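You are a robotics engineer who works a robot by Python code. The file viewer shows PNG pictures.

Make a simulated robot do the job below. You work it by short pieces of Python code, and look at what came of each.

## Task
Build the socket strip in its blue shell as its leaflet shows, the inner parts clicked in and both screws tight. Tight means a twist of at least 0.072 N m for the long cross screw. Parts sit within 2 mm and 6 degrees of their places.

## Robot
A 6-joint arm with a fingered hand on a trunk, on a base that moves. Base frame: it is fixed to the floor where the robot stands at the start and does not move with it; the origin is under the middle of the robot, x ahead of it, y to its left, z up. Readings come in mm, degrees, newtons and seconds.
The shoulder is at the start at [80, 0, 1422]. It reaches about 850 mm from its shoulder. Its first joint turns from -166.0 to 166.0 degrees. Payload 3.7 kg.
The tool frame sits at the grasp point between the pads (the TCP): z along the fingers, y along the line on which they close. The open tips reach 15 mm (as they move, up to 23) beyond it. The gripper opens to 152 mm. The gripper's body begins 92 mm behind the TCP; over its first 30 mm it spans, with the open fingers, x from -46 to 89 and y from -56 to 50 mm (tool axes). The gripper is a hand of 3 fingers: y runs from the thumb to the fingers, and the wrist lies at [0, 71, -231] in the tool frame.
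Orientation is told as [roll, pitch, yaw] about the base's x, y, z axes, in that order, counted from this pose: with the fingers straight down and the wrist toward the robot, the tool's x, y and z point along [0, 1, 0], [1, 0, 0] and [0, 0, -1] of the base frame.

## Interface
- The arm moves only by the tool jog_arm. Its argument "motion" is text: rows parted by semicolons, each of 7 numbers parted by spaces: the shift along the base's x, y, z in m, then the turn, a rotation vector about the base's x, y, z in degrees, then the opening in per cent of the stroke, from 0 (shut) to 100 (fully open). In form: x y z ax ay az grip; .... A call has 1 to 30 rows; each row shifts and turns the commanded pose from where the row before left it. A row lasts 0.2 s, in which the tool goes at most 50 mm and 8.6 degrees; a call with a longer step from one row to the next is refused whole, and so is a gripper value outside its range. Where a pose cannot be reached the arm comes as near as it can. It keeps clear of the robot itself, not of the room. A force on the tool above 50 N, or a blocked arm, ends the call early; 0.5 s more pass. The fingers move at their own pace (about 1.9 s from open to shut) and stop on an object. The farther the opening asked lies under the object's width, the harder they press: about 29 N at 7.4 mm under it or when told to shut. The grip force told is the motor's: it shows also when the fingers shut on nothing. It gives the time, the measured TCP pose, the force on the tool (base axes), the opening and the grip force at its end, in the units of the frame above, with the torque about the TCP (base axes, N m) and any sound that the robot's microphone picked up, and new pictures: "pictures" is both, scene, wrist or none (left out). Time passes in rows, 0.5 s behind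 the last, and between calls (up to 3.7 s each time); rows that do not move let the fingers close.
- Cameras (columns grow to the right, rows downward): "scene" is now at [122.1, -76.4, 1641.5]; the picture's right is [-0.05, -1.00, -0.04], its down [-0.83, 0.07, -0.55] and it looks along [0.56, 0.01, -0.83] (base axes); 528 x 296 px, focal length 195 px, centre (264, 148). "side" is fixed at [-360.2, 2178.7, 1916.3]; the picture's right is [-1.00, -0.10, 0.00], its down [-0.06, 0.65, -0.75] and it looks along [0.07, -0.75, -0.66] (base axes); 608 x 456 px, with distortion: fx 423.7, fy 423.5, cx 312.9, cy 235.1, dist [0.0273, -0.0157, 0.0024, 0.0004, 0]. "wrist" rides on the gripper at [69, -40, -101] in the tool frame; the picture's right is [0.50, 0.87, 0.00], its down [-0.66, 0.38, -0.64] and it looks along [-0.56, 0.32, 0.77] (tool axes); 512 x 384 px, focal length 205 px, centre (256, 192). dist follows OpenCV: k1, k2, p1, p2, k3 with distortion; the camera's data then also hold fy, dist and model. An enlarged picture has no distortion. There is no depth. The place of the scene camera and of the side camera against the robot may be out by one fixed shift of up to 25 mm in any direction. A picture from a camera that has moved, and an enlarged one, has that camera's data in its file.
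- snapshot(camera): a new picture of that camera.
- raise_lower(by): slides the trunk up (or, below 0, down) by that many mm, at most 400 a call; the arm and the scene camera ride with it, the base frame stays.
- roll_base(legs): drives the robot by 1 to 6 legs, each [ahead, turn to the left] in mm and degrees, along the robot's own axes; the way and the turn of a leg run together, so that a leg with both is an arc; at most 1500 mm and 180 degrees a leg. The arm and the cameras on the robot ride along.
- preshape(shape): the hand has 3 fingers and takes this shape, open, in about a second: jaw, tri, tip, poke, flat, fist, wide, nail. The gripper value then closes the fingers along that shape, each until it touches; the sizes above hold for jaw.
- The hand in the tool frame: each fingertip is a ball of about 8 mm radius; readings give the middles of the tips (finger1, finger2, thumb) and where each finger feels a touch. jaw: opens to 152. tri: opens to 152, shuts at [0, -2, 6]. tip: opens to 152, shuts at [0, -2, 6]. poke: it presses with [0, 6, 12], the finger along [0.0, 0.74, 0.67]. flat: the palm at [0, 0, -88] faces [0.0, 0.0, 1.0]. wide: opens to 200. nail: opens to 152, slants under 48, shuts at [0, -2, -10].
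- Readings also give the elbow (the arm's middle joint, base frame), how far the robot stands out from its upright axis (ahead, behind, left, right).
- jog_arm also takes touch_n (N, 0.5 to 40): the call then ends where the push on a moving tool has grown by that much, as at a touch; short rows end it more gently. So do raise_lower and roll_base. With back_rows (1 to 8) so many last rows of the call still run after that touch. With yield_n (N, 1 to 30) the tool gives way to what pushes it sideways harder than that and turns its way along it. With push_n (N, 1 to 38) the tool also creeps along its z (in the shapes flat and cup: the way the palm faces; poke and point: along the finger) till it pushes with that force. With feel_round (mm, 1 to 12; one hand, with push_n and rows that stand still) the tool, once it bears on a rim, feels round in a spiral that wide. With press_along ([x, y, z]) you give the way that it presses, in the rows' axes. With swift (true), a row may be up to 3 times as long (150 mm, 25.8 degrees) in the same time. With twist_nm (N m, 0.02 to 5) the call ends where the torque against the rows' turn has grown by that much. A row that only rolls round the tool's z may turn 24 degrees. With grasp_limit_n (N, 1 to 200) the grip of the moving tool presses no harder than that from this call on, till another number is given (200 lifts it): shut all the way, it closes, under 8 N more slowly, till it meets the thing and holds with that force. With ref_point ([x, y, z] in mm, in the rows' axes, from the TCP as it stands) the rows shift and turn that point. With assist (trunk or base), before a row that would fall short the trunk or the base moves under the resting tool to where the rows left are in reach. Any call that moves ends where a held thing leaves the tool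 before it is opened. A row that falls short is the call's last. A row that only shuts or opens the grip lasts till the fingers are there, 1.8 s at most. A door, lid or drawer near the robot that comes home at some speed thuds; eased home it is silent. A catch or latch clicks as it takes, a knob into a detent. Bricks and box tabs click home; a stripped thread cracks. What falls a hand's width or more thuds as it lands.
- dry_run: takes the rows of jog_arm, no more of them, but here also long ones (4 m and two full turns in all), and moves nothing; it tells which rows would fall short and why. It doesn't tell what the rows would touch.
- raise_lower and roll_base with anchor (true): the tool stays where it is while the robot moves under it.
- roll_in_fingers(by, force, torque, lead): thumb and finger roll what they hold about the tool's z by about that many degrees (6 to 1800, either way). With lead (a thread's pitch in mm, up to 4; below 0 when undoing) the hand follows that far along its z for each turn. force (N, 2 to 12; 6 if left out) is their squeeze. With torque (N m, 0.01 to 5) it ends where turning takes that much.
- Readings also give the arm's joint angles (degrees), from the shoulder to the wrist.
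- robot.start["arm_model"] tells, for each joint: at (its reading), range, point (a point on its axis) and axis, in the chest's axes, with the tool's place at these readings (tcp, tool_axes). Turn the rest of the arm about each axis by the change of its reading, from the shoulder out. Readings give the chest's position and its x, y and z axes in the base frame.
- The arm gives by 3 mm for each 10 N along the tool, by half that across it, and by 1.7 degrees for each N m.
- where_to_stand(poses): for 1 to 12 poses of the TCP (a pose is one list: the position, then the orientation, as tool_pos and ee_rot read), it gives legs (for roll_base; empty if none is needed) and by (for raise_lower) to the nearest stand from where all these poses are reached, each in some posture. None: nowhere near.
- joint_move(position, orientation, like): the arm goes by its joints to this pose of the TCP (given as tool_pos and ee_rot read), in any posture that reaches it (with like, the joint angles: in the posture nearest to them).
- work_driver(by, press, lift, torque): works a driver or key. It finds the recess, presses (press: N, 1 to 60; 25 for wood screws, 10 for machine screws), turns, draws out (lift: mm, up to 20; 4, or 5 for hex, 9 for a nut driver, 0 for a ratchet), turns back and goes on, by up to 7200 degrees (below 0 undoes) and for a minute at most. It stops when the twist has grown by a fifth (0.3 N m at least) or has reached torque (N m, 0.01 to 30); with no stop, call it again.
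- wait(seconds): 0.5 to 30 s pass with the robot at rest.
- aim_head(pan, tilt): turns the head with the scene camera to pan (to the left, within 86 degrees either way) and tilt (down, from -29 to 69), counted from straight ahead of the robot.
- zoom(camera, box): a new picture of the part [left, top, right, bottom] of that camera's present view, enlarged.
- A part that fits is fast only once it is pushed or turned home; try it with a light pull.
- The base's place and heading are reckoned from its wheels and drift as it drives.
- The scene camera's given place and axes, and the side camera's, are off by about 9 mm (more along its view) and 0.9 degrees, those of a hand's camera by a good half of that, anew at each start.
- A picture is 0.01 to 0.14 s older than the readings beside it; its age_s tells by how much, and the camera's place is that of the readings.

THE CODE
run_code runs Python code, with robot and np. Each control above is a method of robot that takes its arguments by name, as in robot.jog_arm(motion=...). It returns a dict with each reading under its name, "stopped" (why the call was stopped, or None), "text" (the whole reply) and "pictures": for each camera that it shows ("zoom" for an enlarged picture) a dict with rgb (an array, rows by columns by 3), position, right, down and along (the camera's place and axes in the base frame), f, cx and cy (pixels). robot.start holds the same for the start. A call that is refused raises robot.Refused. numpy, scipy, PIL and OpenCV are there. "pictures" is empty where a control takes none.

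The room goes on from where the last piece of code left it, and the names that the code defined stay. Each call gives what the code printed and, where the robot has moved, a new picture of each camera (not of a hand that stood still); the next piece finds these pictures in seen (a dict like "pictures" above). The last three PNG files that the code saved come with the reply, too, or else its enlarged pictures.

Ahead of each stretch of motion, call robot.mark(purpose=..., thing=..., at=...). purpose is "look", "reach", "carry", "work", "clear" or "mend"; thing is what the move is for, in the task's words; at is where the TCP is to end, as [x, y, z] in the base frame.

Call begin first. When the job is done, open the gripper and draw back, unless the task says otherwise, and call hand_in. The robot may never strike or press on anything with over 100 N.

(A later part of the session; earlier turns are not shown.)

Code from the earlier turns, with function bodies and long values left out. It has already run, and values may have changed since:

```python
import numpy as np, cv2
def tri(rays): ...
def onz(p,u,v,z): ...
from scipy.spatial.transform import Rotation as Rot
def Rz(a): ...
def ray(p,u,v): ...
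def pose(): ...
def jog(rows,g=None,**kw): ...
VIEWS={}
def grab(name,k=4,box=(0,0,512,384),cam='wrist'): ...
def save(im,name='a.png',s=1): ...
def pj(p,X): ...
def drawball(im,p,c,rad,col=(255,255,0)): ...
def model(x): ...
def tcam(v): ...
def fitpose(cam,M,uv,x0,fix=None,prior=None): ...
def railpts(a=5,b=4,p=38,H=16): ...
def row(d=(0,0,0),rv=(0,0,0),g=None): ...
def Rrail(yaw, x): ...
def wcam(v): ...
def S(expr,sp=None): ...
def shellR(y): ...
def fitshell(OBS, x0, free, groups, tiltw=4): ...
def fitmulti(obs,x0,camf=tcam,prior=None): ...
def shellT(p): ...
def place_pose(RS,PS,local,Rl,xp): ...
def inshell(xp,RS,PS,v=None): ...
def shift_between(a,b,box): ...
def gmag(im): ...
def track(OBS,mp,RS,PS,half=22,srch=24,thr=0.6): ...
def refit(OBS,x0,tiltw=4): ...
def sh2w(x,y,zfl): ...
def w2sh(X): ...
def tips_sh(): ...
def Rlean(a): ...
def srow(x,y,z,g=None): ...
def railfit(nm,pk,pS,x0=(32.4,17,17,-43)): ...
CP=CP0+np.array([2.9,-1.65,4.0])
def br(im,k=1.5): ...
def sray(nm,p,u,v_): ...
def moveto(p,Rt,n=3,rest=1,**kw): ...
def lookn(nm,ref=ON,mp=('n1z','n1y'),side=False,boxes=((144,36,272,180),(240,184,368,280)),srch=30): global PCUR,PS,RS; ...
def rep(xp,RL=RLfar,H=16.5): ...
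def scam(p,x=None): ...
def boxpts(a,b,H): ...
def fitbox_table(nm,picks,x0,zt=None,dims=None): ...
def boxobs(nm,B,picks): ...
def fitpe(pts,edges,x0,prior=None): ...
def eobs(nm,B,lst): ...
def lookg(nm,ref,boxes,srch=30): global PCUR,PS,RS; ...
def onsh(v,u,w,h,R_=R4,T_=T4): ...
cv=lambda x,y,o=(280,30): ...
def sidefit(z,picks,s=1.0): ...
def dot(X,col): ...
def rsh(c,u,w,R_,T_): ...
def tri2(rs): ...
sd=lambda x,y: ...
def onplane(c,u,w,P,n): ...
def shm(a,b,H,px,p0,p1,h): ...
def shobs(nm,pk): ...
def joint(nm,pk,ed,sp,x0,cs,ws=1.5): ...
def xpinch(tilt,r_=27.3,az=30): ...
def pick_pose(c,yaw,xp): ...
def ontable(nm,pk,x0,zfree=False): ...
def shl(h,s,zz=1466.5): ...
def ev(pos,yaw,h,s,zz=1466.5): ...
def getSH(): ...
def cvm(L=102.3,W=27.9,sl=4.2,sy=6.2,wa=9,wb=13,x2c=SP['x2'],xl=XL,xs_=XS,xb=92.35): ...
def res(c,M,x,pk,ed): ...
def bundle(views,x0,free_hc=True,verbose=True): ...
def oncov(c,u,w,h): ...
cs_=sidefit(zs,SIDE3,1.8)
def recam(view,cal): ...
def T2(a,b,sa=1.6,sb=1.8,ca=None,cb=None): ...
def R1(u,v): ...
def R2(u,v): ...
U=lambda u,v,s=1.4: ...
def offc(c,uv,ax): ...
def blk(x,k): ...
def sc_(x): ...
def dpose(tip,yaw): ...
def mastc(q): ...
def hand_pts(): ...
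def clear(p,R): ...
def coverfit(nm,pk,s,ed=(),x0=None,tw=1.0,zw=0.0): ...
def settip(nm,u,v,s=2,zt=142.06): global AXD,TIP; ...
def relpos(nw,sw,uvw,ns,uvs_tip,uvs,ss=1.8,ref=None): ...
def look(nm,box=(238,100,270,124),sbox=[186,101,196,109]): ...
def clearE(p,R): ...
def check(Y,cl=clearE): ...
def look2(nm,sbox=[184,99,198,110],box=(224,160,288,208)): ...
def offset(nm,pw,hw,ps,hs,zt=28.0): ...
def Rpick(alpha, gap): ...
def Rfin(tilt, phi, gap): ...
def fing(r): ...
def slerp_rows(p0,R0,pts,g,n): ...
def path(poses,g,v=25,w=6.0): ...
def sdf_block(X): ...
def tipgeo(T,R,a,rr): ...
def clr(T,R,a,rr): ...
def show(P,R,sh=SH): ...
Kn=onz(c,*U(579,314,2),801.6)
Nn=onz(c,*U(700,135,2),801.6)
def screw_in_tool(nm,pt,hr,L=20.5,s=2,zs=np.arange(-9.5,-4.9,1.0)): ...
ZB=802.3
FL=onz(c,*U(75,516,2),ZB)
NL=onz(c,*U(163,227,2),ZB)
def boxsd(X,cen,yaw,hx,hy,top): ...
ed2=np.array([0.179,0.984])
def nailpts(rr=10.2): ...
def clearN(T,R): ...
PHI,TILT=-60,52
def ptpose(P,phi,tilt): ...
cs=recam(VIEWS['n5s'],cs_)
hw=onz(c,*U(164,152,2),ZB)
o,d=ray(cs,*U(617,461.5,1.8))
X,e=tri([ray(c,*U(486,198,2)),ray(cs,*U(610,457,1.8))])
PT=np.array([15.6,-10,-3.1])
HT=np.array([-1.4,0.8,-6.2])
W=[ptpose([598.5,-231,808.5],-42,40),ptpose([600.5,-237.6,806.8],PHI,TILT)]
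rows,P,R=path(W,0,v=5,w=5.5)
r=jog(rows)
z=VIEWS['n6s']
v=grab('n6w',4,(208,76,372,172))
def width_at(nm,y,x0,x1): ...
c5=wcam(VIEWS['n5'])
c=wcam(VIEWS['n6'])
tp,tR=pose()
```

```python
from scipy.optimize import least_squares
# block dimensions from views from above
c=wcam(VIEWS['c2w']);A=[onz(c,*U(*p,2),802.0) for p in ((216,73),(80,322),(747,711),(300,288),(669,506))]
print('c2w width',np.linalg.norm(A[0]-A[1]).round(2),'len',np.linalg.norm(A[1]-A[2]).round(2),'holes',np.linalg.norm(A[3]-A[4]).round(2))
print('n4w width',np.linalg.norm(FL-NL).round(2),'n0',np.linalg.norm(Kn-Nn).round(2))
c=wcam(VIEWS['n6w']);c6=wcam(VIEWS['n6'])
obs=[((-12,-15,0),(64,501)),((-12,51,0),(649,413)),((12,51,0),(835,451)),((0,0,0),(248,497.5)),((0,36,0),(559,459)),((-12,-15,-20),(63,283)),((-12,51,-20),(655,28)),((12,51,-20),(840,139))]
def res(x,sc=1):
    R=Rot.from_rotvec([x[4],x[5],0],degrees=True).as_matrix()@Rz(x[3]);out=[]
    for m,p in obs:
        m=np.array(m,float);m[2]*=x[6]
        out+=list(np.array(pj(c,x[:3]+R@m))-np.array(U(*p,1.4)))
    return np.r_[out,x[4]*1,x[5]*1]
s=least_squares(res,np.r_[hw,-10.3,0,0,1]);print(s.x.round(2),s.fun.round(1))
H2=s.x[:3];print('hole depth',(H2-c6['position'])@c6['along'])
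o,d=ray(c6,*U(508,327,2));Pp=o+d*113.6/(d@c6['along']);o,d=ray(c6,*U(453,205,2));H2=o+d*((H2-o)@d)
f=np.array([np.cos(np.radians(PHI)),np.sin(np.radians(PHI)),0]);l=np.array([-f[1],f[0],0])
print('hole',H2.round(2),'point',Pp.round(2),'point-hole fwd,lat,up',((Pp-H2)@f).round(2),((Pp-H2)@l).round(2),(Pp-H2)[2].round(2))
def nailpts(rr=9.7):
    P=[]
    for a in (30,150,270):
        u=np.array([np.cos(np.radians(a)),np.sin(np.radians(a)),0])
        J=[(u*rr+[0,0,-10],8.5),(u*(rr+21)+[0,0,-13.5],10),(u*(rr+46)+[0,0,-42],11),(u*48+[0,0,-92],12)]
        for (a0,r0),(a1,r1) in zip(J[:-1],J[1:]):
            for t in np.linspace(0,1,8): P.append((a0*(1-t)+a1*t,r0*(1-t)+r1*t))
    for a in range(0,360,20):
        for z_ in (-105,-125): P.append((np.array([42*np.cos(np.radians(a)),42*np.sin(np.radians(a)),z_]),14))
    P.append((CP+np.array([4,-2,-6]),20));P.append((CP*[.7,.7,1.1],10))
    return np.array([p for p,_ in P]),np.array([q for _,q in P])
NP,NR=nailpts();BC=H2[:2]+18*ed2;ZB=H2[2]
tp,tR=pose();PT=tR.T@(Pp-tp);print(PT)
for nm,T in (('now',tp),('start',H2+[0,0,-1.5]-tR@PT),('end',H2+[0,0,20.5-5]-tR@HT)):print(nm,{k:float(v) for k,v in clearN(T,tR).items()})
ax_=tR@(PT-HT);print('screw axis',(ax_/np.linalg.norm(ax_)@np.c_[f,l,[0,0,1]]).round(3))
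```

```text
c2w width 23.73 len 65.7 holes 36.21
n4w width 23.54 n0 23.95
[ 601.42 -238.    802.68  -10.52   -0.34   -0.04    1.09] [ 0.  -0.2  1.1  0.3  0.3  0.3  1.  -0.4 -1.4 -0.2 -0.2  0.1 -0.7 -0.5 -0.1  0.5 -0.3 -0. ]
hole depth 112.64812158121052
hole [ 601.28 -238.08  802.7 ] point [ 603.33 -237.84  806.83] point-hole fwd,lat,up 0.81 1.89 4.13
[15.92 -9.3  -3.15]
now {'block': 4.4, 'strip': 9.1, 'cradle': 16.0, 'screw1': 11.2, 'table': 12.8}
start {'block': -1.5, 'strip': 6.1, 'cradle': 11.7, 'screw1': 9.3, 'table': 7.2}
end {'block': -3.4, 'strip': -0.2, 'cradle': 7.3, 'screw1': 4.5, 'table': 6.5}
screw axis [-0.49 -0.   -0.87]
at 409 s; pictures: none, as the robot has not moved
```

```python
au=-ax_/np.linalg.norm(ax_)
def per(T,R):
    X=T+NP@R.T;d=boxsd(X,BC,-10.3,12,33,ZB)-NR
    return [round(float(d[i*24:(i+1)*24].min()),1) for i in range(3)]
for spin in (-10,0,10,20):
  for roll in (0,4,8):
    R=Rot.from_rotvec(f*roll,degrees=True).as_matrix()@Rot.from_rotvec(au*spin,degrees=True).as_matrix()@tR
    T0=H2-0.9*f+[0,0,-1.7]-R@PT;T1=H2+[0,0,20.5-4]-R@HT
    print(spin,roll,'start',per(T0,R),'end',per(T1,R),{k:float(min(v,clearN(T0,R)[k])) for k,v in clearN(T1,R).items()},show(T1,R))
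```

```text
-10 0 start [-1.4, 16.2, 2.9] end [-4.5, 16.7, 5.1] {'block': -4.5, 'strip': -2.9, 'cradle': 5.1, 'screw1': -1.8, 'table': 6.0} [56, -21, 82, -44, -84, 23] m30 k42
-10 4 start [-0.4, 16.1, 2.1] end [-2.5, 16.7, 4.2] {'block': -2.5, 'strip': 0.2, 'cradle': 8.3, 'screw1': 1.8, 'table': 7.4} [59, -23, 85, -43, -80, 20] m35 k42
-10 8 start [0.8, 16.0, 1.2] end [-0.4, 16.7, 3.4] {'block': -0.4, 'strip': 3.0, 'cradle': 11.8, 'screw1': 4.6, 'table': 8.7} [64, -24, 87, -42, -75, 17] m40 k45
0 0 start [-2.0, 16.2, 1.3] end [-2.4, 16.7, 4.0] {'block': -2.4, 'strip': 0.5, 'cradle': 8.2, 'screw1': 4.7, 'table': 7.0} [67, -26, 87, -48, -68, 12] m39 k45
0 4 start [-0.5, 16.1, 0.4] end [-0.5, 16.7, 3.0] {'block': -0.5, 'strip': 2.5, 'cradle': 11.4, 'screw1': 6.5, 'table': 7.0} [73, -27, 88, -46, -61, 8] m38 k56
0 8 start [1.0, 15.9, -0.5] end [1.4, 16.6, 2.0] {'block': -0.5, 'strip': 4.9, 'cradle': 14.7, 'screw1': 8.8, 'table': 7.0} [81, -28, 90, -44, -55, 2] m37 k72
10 0 start [-0.7, 16.2, -0.6] end [-0.2, 16.7, 2.6] {'block': -0.7, 'strip': 3.7, 'cradle': 11.8, 'screw1': 12.2, 'table': 6.3} [90, -29, 89, -48, -43, -10] m36 k95
10 4 start [1.0, 16.1, -1.7] end [1.6, 16.6, 1.4] {'block': -1.7, 'strip': 5.4, 'cradle': 14.6, 'screw1': 12.9, 'table': 5.0} [100, -30, 90, -40, -36, -22] m36 k119
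10 8 start [2.6, 15.9, -2.6] end [3.3, 16.5, 0.2] {'block': -2.6, 'strip': 7.0, 'cradle': 17.4, 'screw1': 13.9, 'table': 3.7} [110, -30, 90, -28, -30, -38] m36 k142
20 0 start [1.3, 16.1, -2.9] end [1.8, 16.6, 0.6] {'block': -2.9, 'strip': 7.5, 'cradle': 15.2, 'screw1': 18.2, 'table': 4.0} [122, -29, 89, -10, -24, -72] m36 k168
20 4 start [2.8, 16.0, -4.0] end [3.4, 16.6, -0.7] {'block': -4.0, 'strip': 8.7, 'cradle': 17.5, 'screw1': 18.6, 'table': 1.5} [130, -28, 88, 8, -25, -93] m34 k181
20 8 start [4.2, 15.7, -5.1] end [4.9, 16.4, -1.9] {'block': -5.1, 'strip': 9.6, 'cradle': 19.7, 'screw1': 19.3, 'table': -1.1} [136, -27, 87, 21, -29, -108] m27 k188
at 409 s; pictures: none, as the robot has not moved
```

```python
tp,tR=pose()
d=-0.6*f-1.9*l+[0,0,-1.9]
robot.mark(purpose='mend',thing='second cross screw',at=(tp+d).round().tolist())
r=jog([row(d/3,f*4/3,g=0)]*3,ref_point=(tR@PT).round(2).tolist())
look2('n7',box=(224,152,288,200))
v=grab('n7w',4,(208,76,372,172)); save(v['rgb'],'c.png',1.4)
print(r.get('touch'))
```

```text
time_s: 409.8
tool_pos: [607.4, -250.4, 816.5]
ee_rot: [-46.7, -27.1, 9.8]
force: [0.5, -0.1, 0.7]
ft_torque: [0.0, 0.01, 0.02]
grip_width: 5.2
grip_force: 3.4
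fingertips: [[8.3, 5.4, -10.7], [-8.1, 4.6, -9.6], [0.3, -10.1, -11.0]]
touch: [[3.3, 3.2, -8.8], [-2.6, 1.1, -5.8], [-0.9, -4.9, -8.1]]
joint angles: [78.4, -26.7, 0.0, 88.6, -47.0, -58.5, 3.7]
joints allow a turn about the tool's z of: [180.0, -70.0]
[[3.3, 3.2, -8.8], [-2.6, 1.1, -5.8], [-0.9, -4.9, -8.1]]
at 410 s; pictures: scene, wrist, side, a.png, b.png, c.png
```

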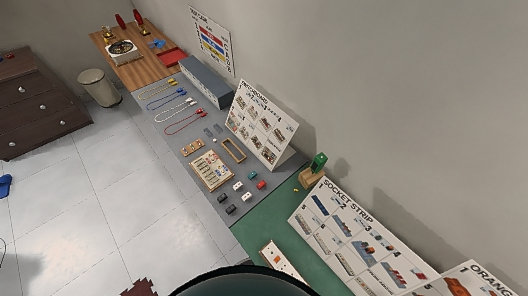

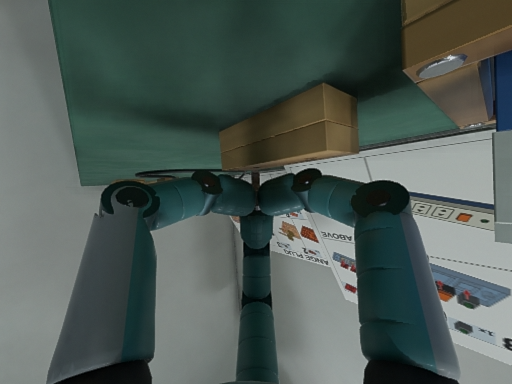

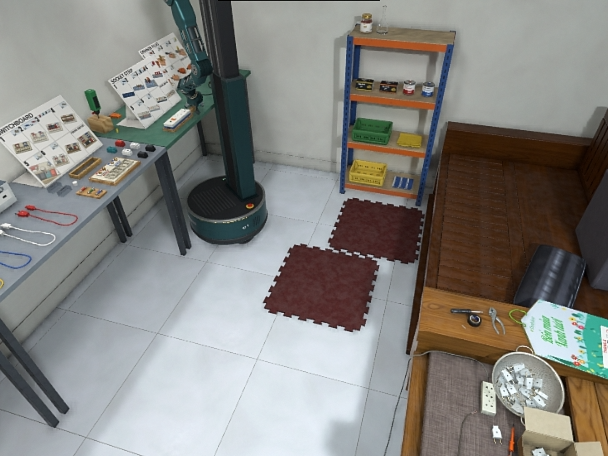

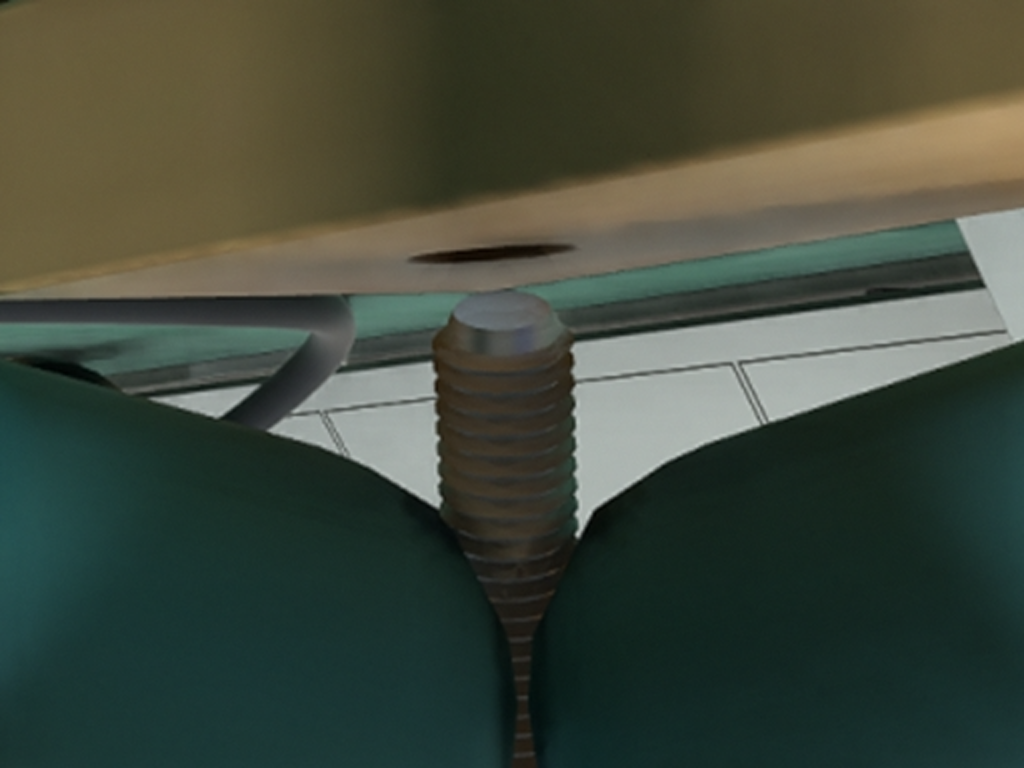

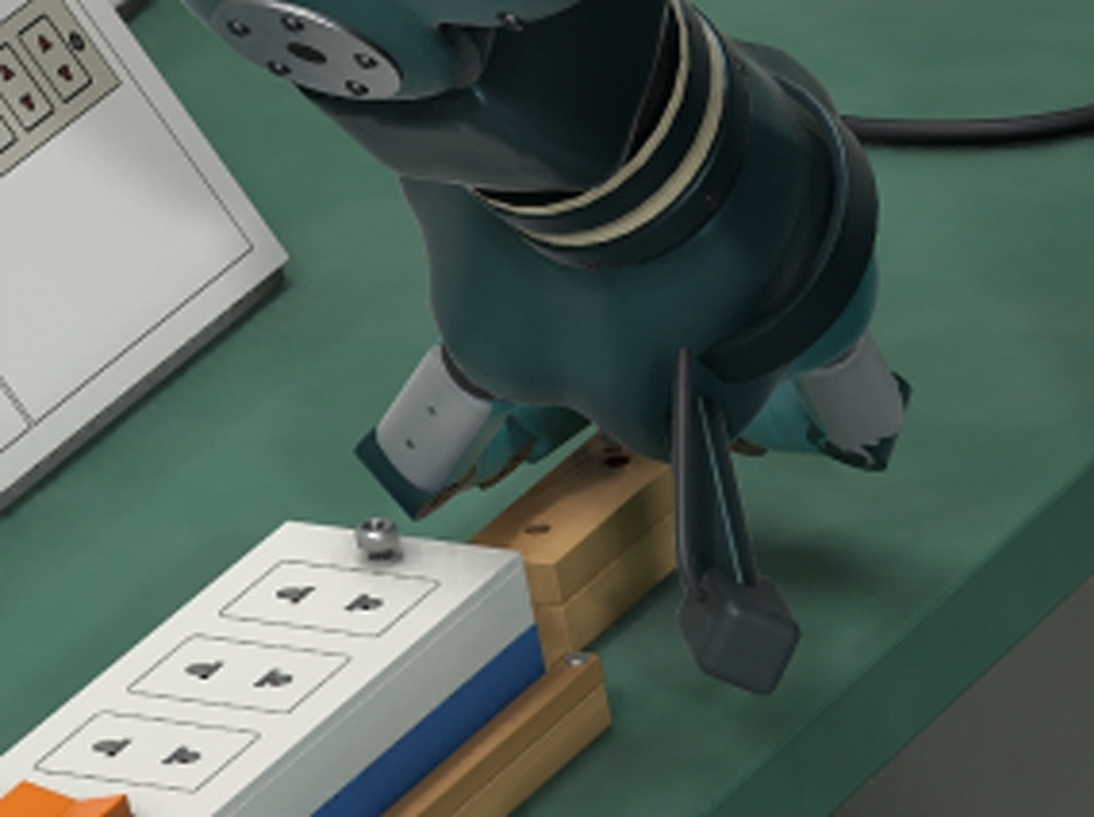

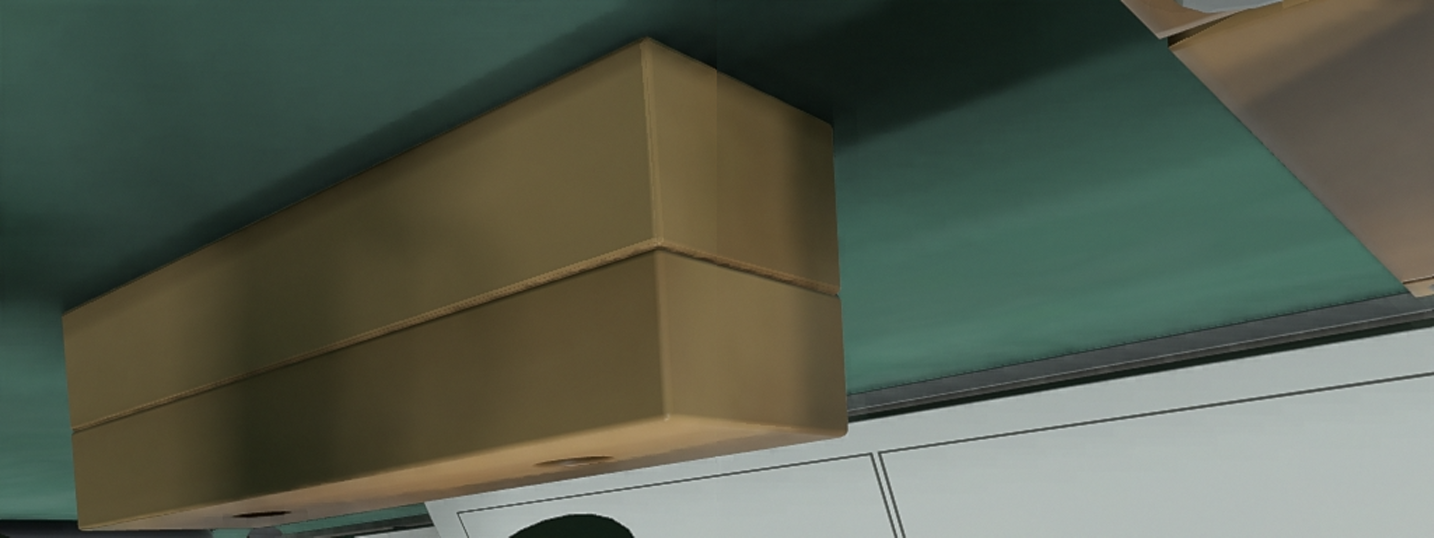

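```python
c=wcam(VIEWS['n7w']);c6=wcam(VIEWS['n7'])
obs=[((-12,-15,0),(80,529)),((-12,51,0),(666,418)),((12,51,0),(847,434)),((0,0,0),(261.5,514.5)),((0,36,0),(575,461)),((-12,-15,-20),(62,316)),((-12,51,-20),(647,37)),((12,51,-20),(833,125))]
s=least_squares(res,np.r_[H2,-10.3,0,0,1]);print(s.x.round(2),s.fun.round(1))
H2=s.x[:3];print('hole depth',(H2-c6['position'])@c6['along'])
o,d=ray(c6,*U(501,310,2));Pp=o+d*112.6/(d@c6['along']);o,d=ray(c6,*U(493,254,2));H2=o+d*((H2-o)@d)
print('hole',H2.round(2),'point',Pp.round(2),'point-hole fwd,lat,up',((Pp-H2)@f).round(2),((Pp-H2)@l).round(2),(Pp-H2)[2].round(2))
z=robot.zoom(camera='side',box=[190,102,194,105])['pictures']['zoom'];print(z['f'],VIEWS['n7s']['f'])
im=VIEWS['n7s']['rgb'][228:278,310:376].astype(float);im=np.clip((im-10)*2.2,0,255).astype(np.uint8)
big=cv2.resize(im,None,fx=15,fy=15,interpolation=cv2.INTER_CUBIC).copy()
cs=recam(VIEWS['n7s'],cs_);o,d=ray(cs,*U(617,461.5,1.8));cs['position']=cs['position']+(H2-(o+d*((H2-o)@d)))
tp,tR=pose();a=tR@(PT-HT);a/=np.linalg.norm(a);e1=np.cross(a,l);e1/=np.linalg.norm(e1);e2=np.cross(a,e1)
for cen,rad,u1,u2,col in ((H2,2.8,f,l,(0,255,0)),(Pp,1.75,e1,e2,(255,255,0)),(Pp-0.7*a,2.45,e1,e2,(0,255,255))):
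    for t in np.arange(0,6.28,0.2):
        u,v=pj(cs,cen+rad*(np.cos(t)*u1+np.sin(t)*u2));cv2.circle(big,(int((u+.5-310)*15),int((v+.5-228)*15)),2,col,-1)
save(big,'a.png',1)
```

```text
[ 600.98 -237.99  801.26  -10.31   -0.29    0.01    1.09] [-0.5  0.6  1.6 -0.   1.4  0.4  1.4 -0.9 -2.2 -0.3  0.2 -0.7 -1.1 -0.1 -0.6  0.8 -0.3  0. ]
hole depth 113.3069686662986
hole [ 600.84 -238.07  801.33] point [ 600.57 -237.31  803.33] point-hole fwd,lat,up -0.8 0.14 1.99
6570.6 6570.6
at 410 s; pictures: a.png
```

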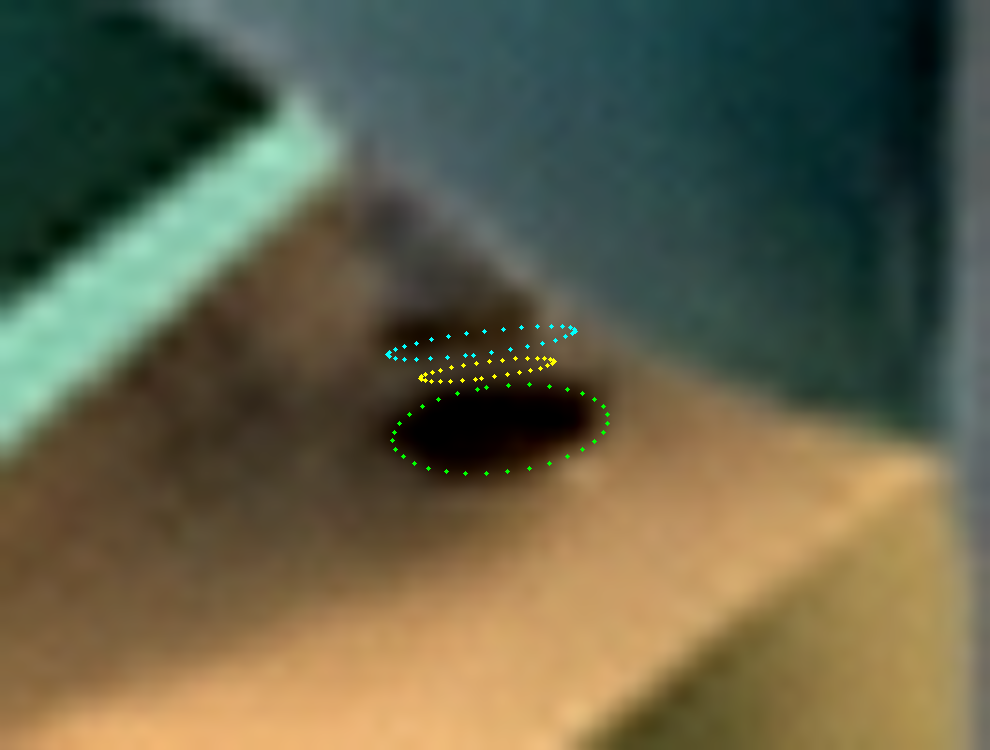

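```python
d=-0.7*f-0.1*l+[0,0,-3.7]
r=jog([row(d/7,g=0)]*7,touch_n=2.5)
look2('n8',box=(224,152,288,200))
print(r.get('touch'))
```

```text
time_s: 411.7
tool_pos: [607.1, -248.4, 814.1]
ee_rot: [-46.3, -26.9, 9.6]
force: [0.6, -0.1, -0.1]
ft_torque: [-0.04, 0.0, -0.05]
grip_width: 4.9
grip_force: 5.2
fingertips: [[7.8, 5.1, -10.9], [-8.1, 4.6, -9.6], [0.3, -10.1, -11.0]]
touch: [[2.6, 1.2, -8.1], [-3.2, 2.2, -6.2], [0.2, -4.5, -9.9]]
joint angles: [78.4, -26.4, 0.0, 87.8, -46.9, -58.4, 3.8]
joints allow a turn about the tool's z of: [130.0, -70.0]
[[2.6, 1.2, -8.1], [-3.2, 2.2, -6.2], [0.2, -4.5, -9.9]]
at 412 s; pictures: scene, wrist, side, a.png, b.png
```

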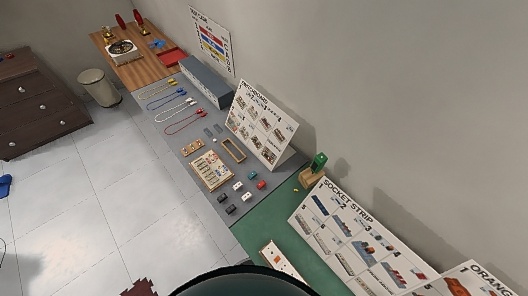

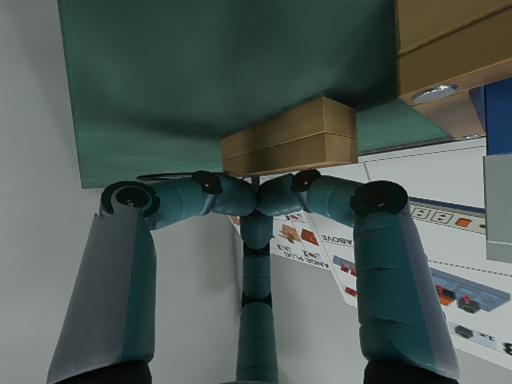

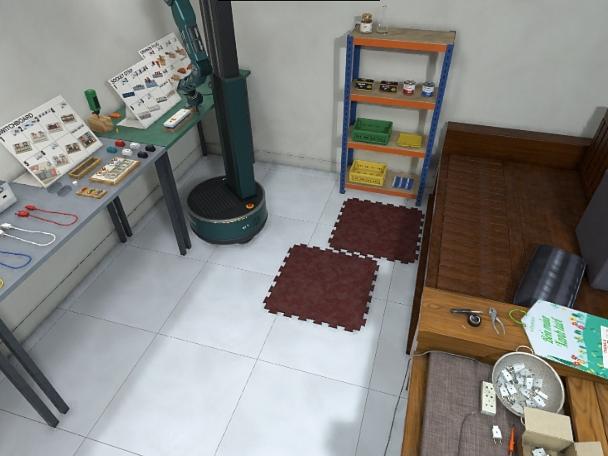

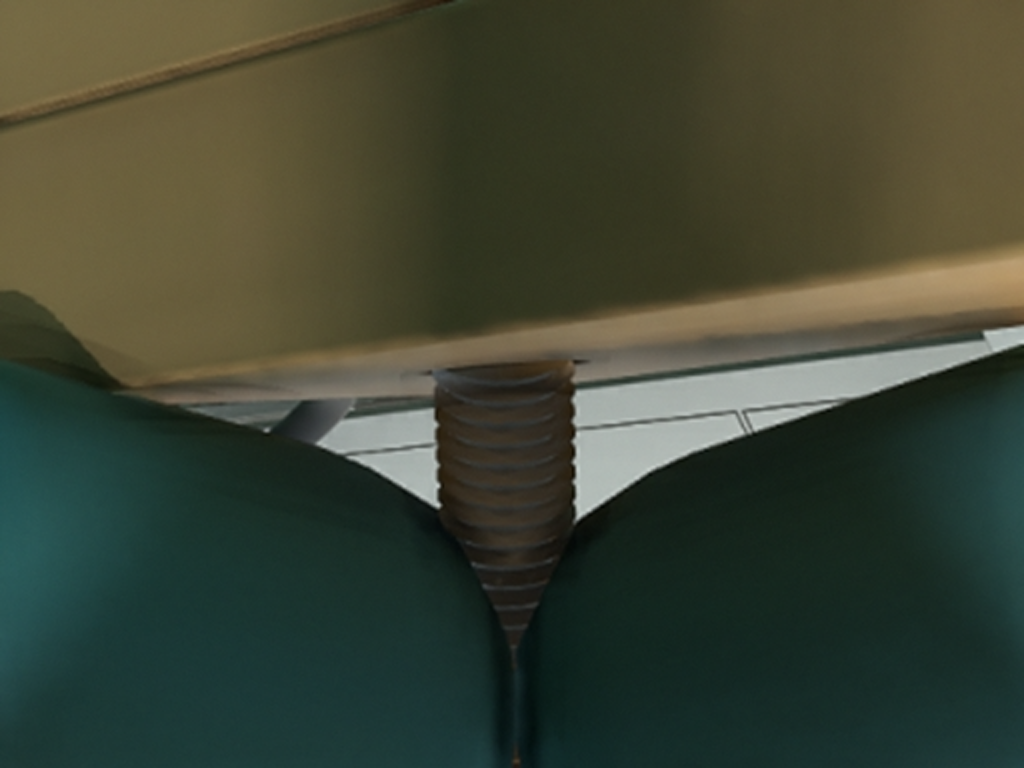

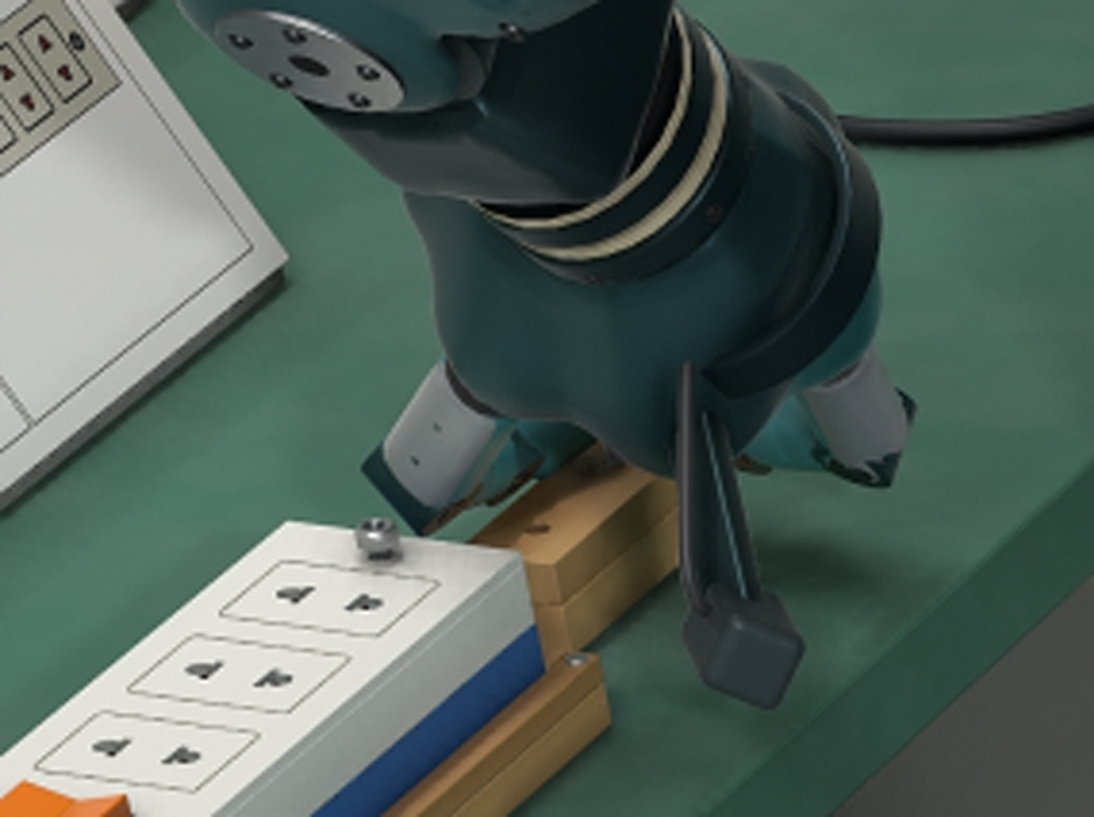

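```python
d=-4.5*f+0.4*l+[0,0,0.1]
robot.mark(purpose='mend',thing='second cross screw',at=(pose()[0]-9*f).round().tolist())
r=jog([row(d/6,g=0)]*6,touch_n=9)
look2('n9',box=(224,164,288,212))
print(r.get('touch'))
```

```text
time_s: 413.4
tool_pos: [606.6, -245.6, 814.7]
ee_rot: [-46.4, -26.9, 9.6]
force: [1.1, -2.5, 2.0]
ft_torque: [-0.02, -0.01, 0.02]
grip_width: 4.5
grip_force: 4.8
fingertips: [[8.5, 5.3, -10.4], [-9.4, 5.3, -10.5], [-0.2, -10.4, -10.0]]
touch: [[3.9, 0.4, -7.3], [-4.1, 1.6, -4.4], [1.7, -4.4, -4.7]]
joint angles: [77.0, -26.8, 0.0, 88.0, -46.9, -59.1, 5.0]
joints allow a turn about the tool's z of: [170.0, -70.0]
[[3.9, 0.4, -7.3], [-4.1, 1.6, -4.4], [1.7, -4.4, -4.7]]
at 413 s; pictures: scene, wrist, side, a.png, b.png
```

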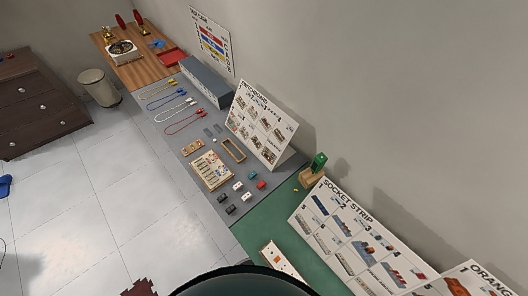

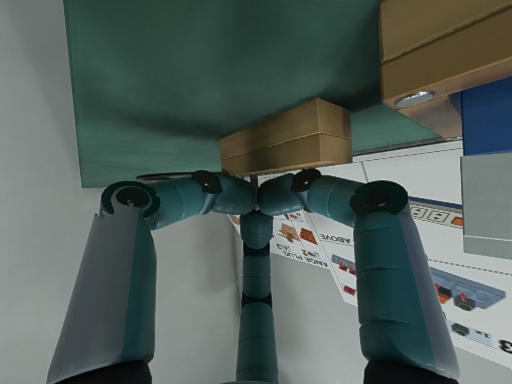

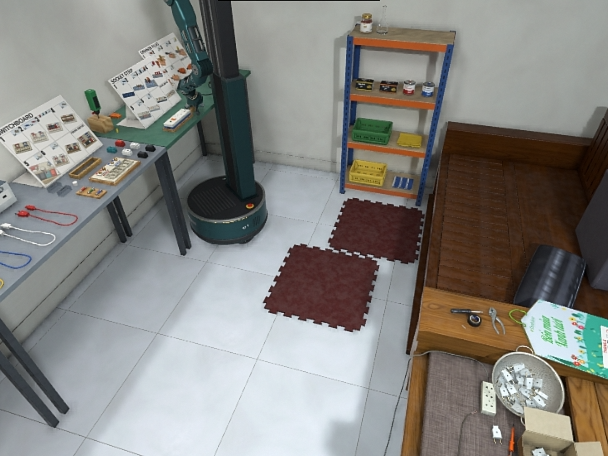

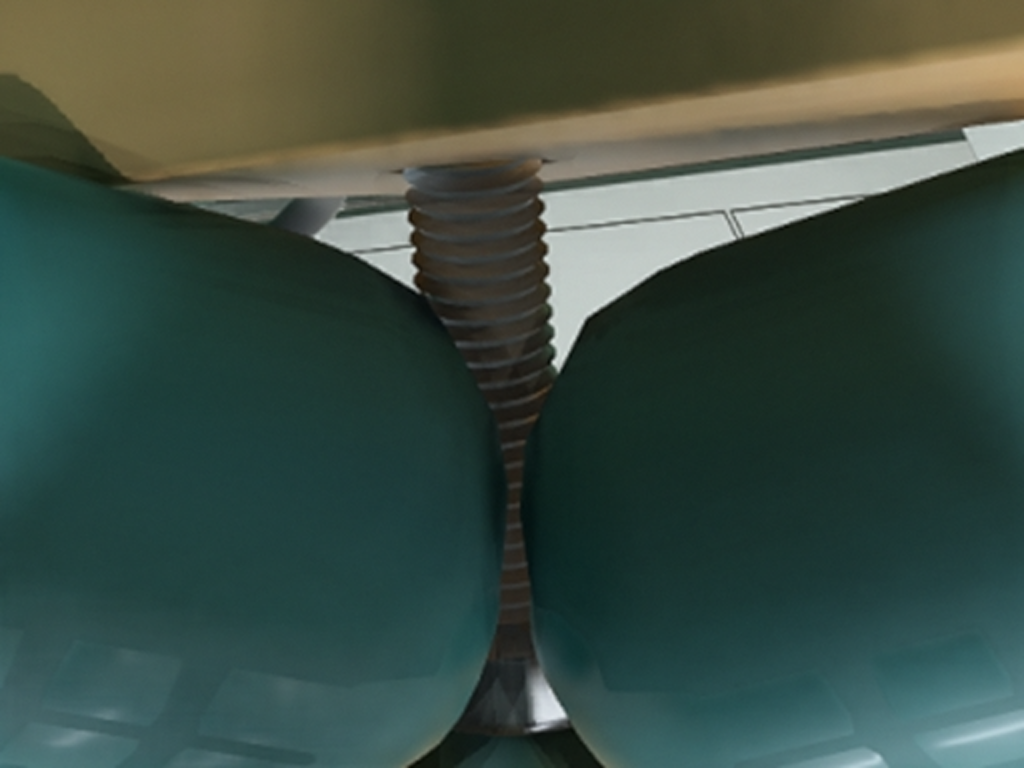

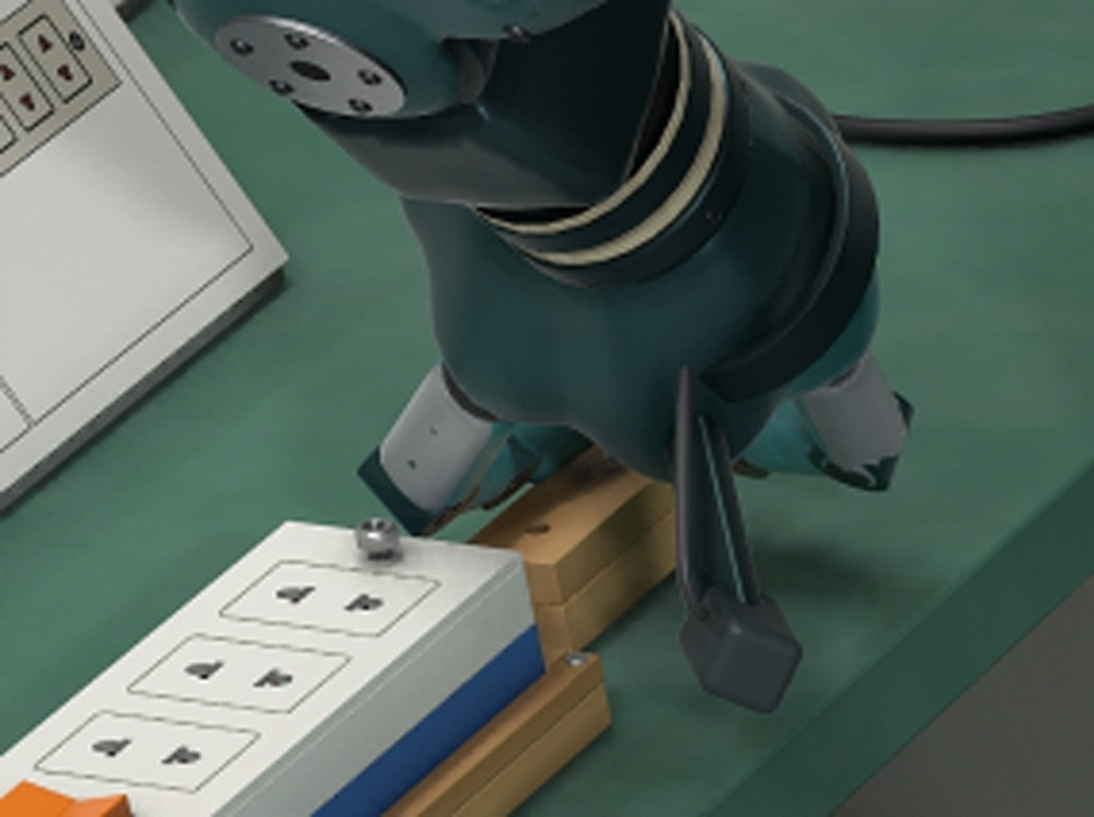

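```python
a=VIEWS['n8']['rgb'][170:330,190:310];b=VIEWS['n9']['rgb'][74:234,180:300];a0=VIEWS['n7']['rgb'][140:300,190:310]
ims=[cv2.resize(np.clip(x.astype(float)*2.0,0,255).astype(np.uint8),None,fx=4,fy=4,interpolation=cv2.INTER_CUBIC) for x in (a0,a,b)]
save(np.hstack(ims),'a.png',1)
def pitch(nm,pts):
    im=VIEWS[nm]['rgb'].astype(float).sum(2);(x0,y0),(x1,y1)=pts;n=int((y1-y0)*4);t=np.linspace(0,1,n)
    from scipy.ndimage import map_coordinates,gaussian_filter1d
    p=np.mean([map_coordinates(im,[y0+(y1-y0)*t,x0+(x1-x0)*t+k],order=3) for k in(-1,0,1)],0);p=p-gaussian_filter1d(p,30)
    per=np.linspace(8.5,13,451);y=(y1-y0)*t;A=[abs((p*np.hanning(n)*np.exp(2j*np.pi*y/q)).sum()) for q in per];return per[np.argmax(A)]*2
print('n7',pitch('n7',((252,185),(259,310))),'n8',pitch('n8',((252,192),(257,315))),'n9',pitch('n9',((237,95),(255,225))),pitch('n9',((250,175),(257,305))),'n4',pitch('n4',((249,122),(256,250))),pitch('n4',((254,220),(257,345))))
v=grab('n9w',4,(208,88,372,184)); save(v['rgb'],'c.png',1.4)
```

```text
n7 20.9 n8 20.8 n9 21.38 20.22 n4 20.92 19.42
at 413 s; pictures: a.png, c.png
```

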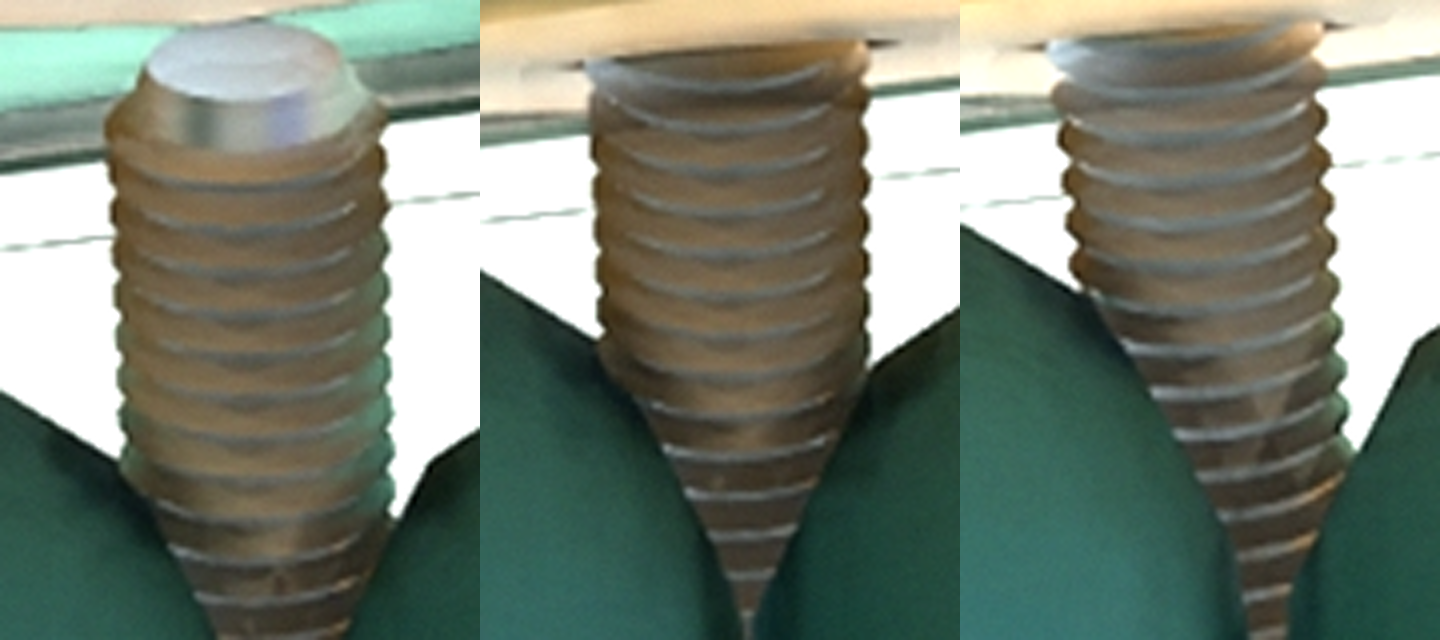

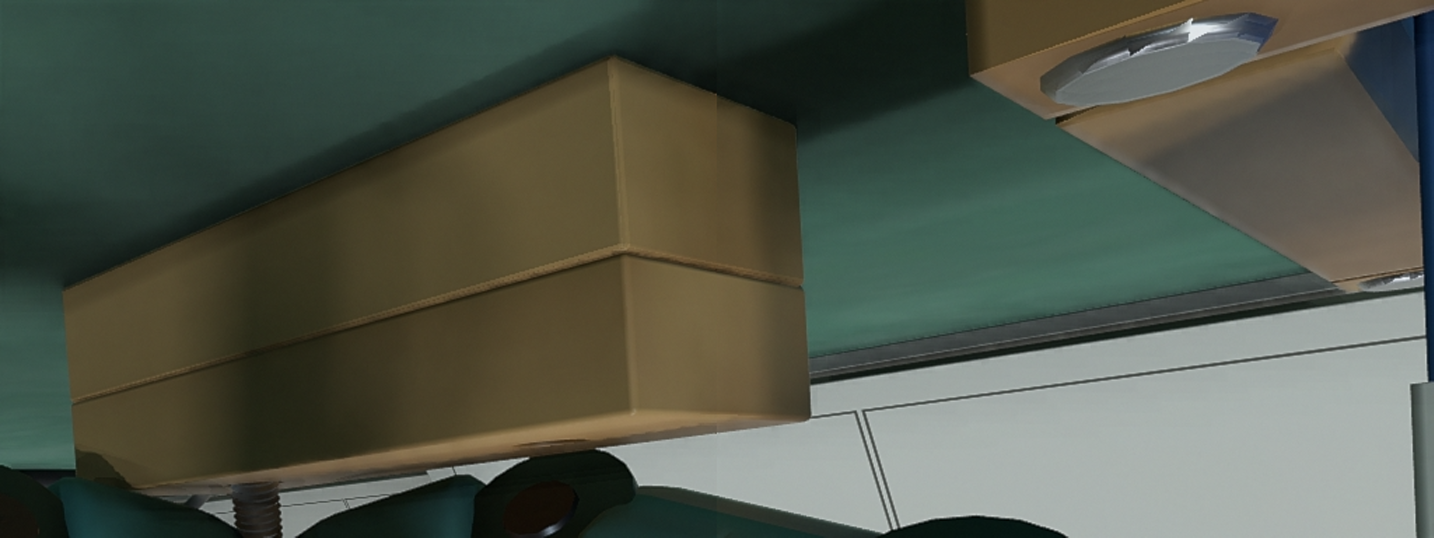

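```python
d=-2.2*f+[0,0,-1.5]
r=jog([row(d/4,g=0)]*4,touch_n=7)
look2('n10',box=(224,164,288,212))
print(r.get('touch'),pitch('n10',((237,105),(255,225))))
```

```text
time_s: 414.7
tool_pos: [604.5, -242.0, 812.5]
ee_rot: [-46.4, -26.9, 9.6]
force: [0.5, -1.1, 1.5]
ft_torque: [0.03, -0.03, -0.01]
grip_width: 4.5
grip_force: 4.7
fingertips: [[9.1, 4.6, -9.7], [-7.8, 5.1, -10.1], [0.1, -10.9, -10.1]]
touch: [[5.4, -0.4, -5.0], [-5.4, 2.0, -3.6], [3.5, -4.9, -3.9]]
joint angles: [76.7, -27.1, 0.0, 87.7, -47.0, -59.0, 5.7]
joints allow a turn about the tool's z of: [160.0, -70.0]
[[5.4, -0.4, -5.0], [-5.4, 2.0, -3.6], [3.5, -4.9, -3.9]] 22.64
at 415 s; pictures: scene, wrist, side, a.png, b.png
```

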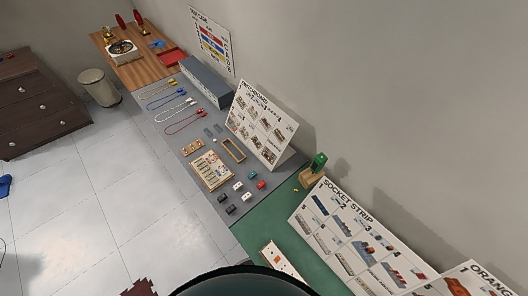

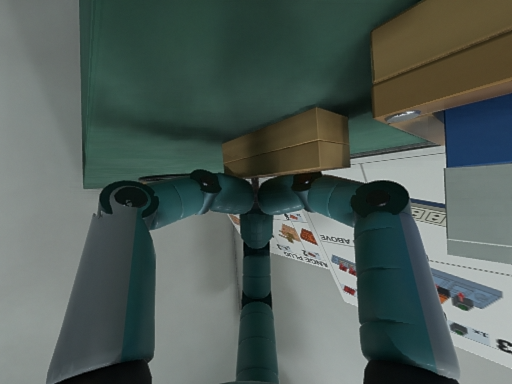

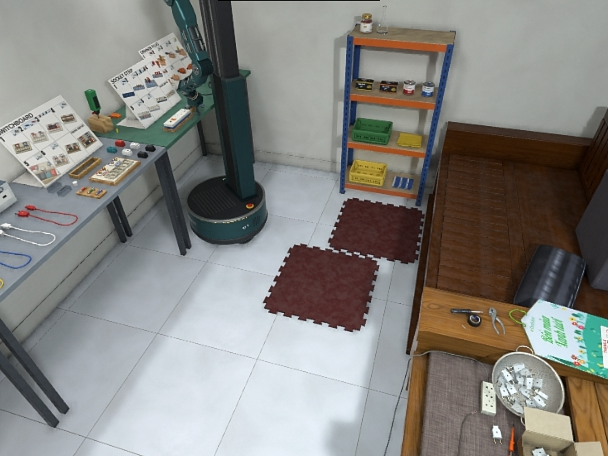

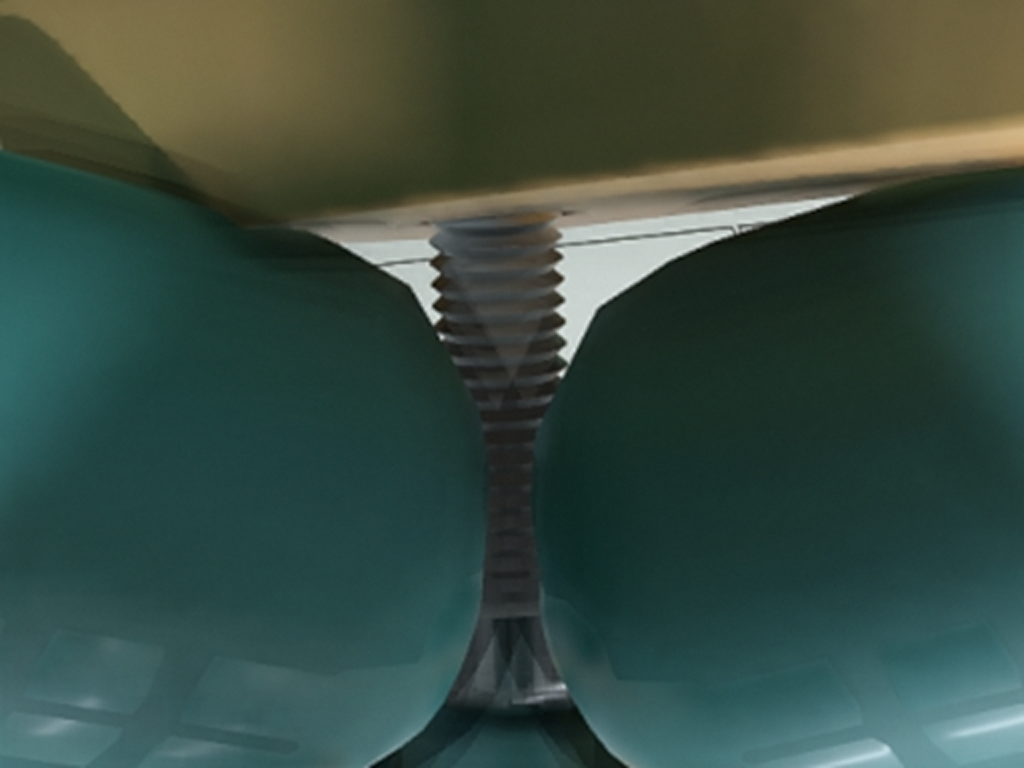

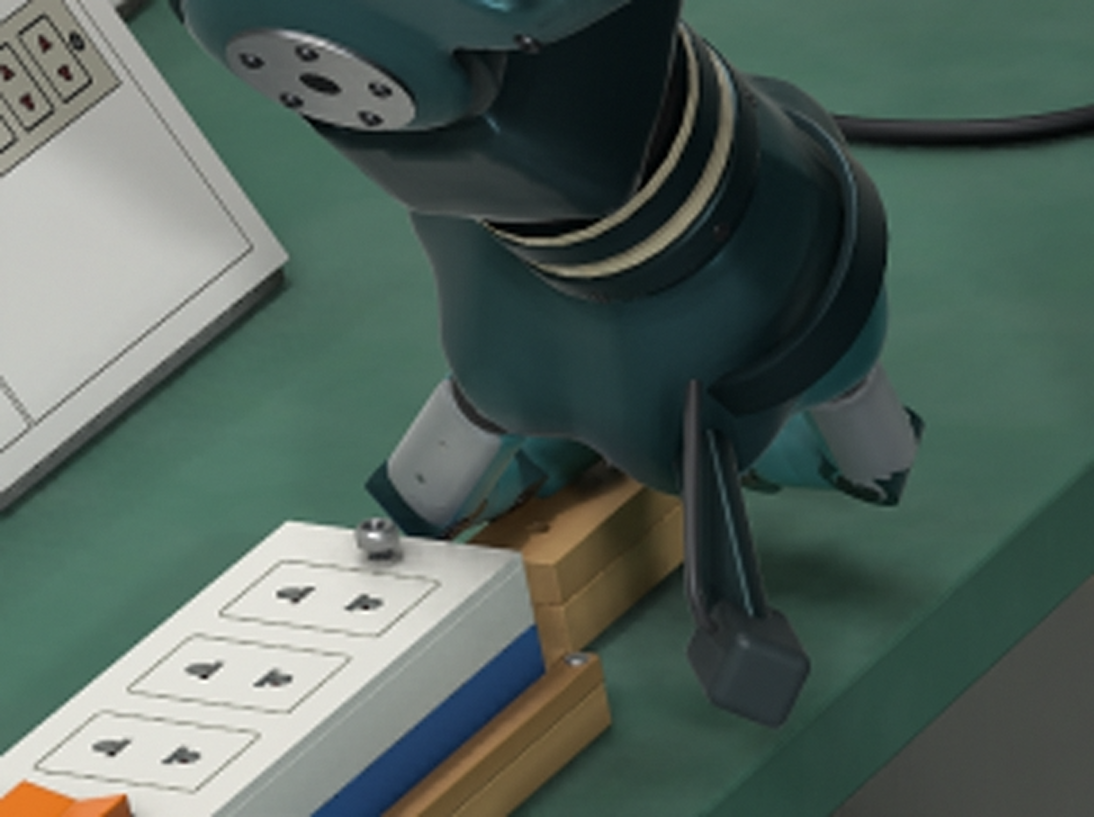

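```python
robot.mark(purpose='mend',thing='second cross screw',at=pose()[0].round().tolist())
r=jog([row(-0.3*f,g=0),row(-0.3*f,g=6),row(g=9),row(g=13)])
look2('n11',box=(224,164,288,212))
print(r.get('touch'))
```

```text
time_s: 416.5
tool_pos: [603.7, -243.5, 812.8]
ee_rot: [-46.2, -27.0, 9.5]
force: [0.5, -0.1, 2.1]
mean force: [0.14, -0.4, 2.19]
ft_torque: [0.09, -0.04, -0.02]
grip_width: 20.4
grip_force: 0.0
fingertips: [[18.7, 10.5, -10.6], [-16.1, 9.2, -9.7], [0.3, -18.8, -9.8]]
touch: [[41.7, 15.4, -14.1], -, -]
joint angles: [76.7, -27.2, 0.0, 87.9, -46.9, -58.8, 5.7]
joints allow a turn about the tool's z of: [160.0, -80.0]
[[41.7, 15.4, -14.1], None, None]
at 417 s; pictures: scene, wrist, side, a.png, b.png
```

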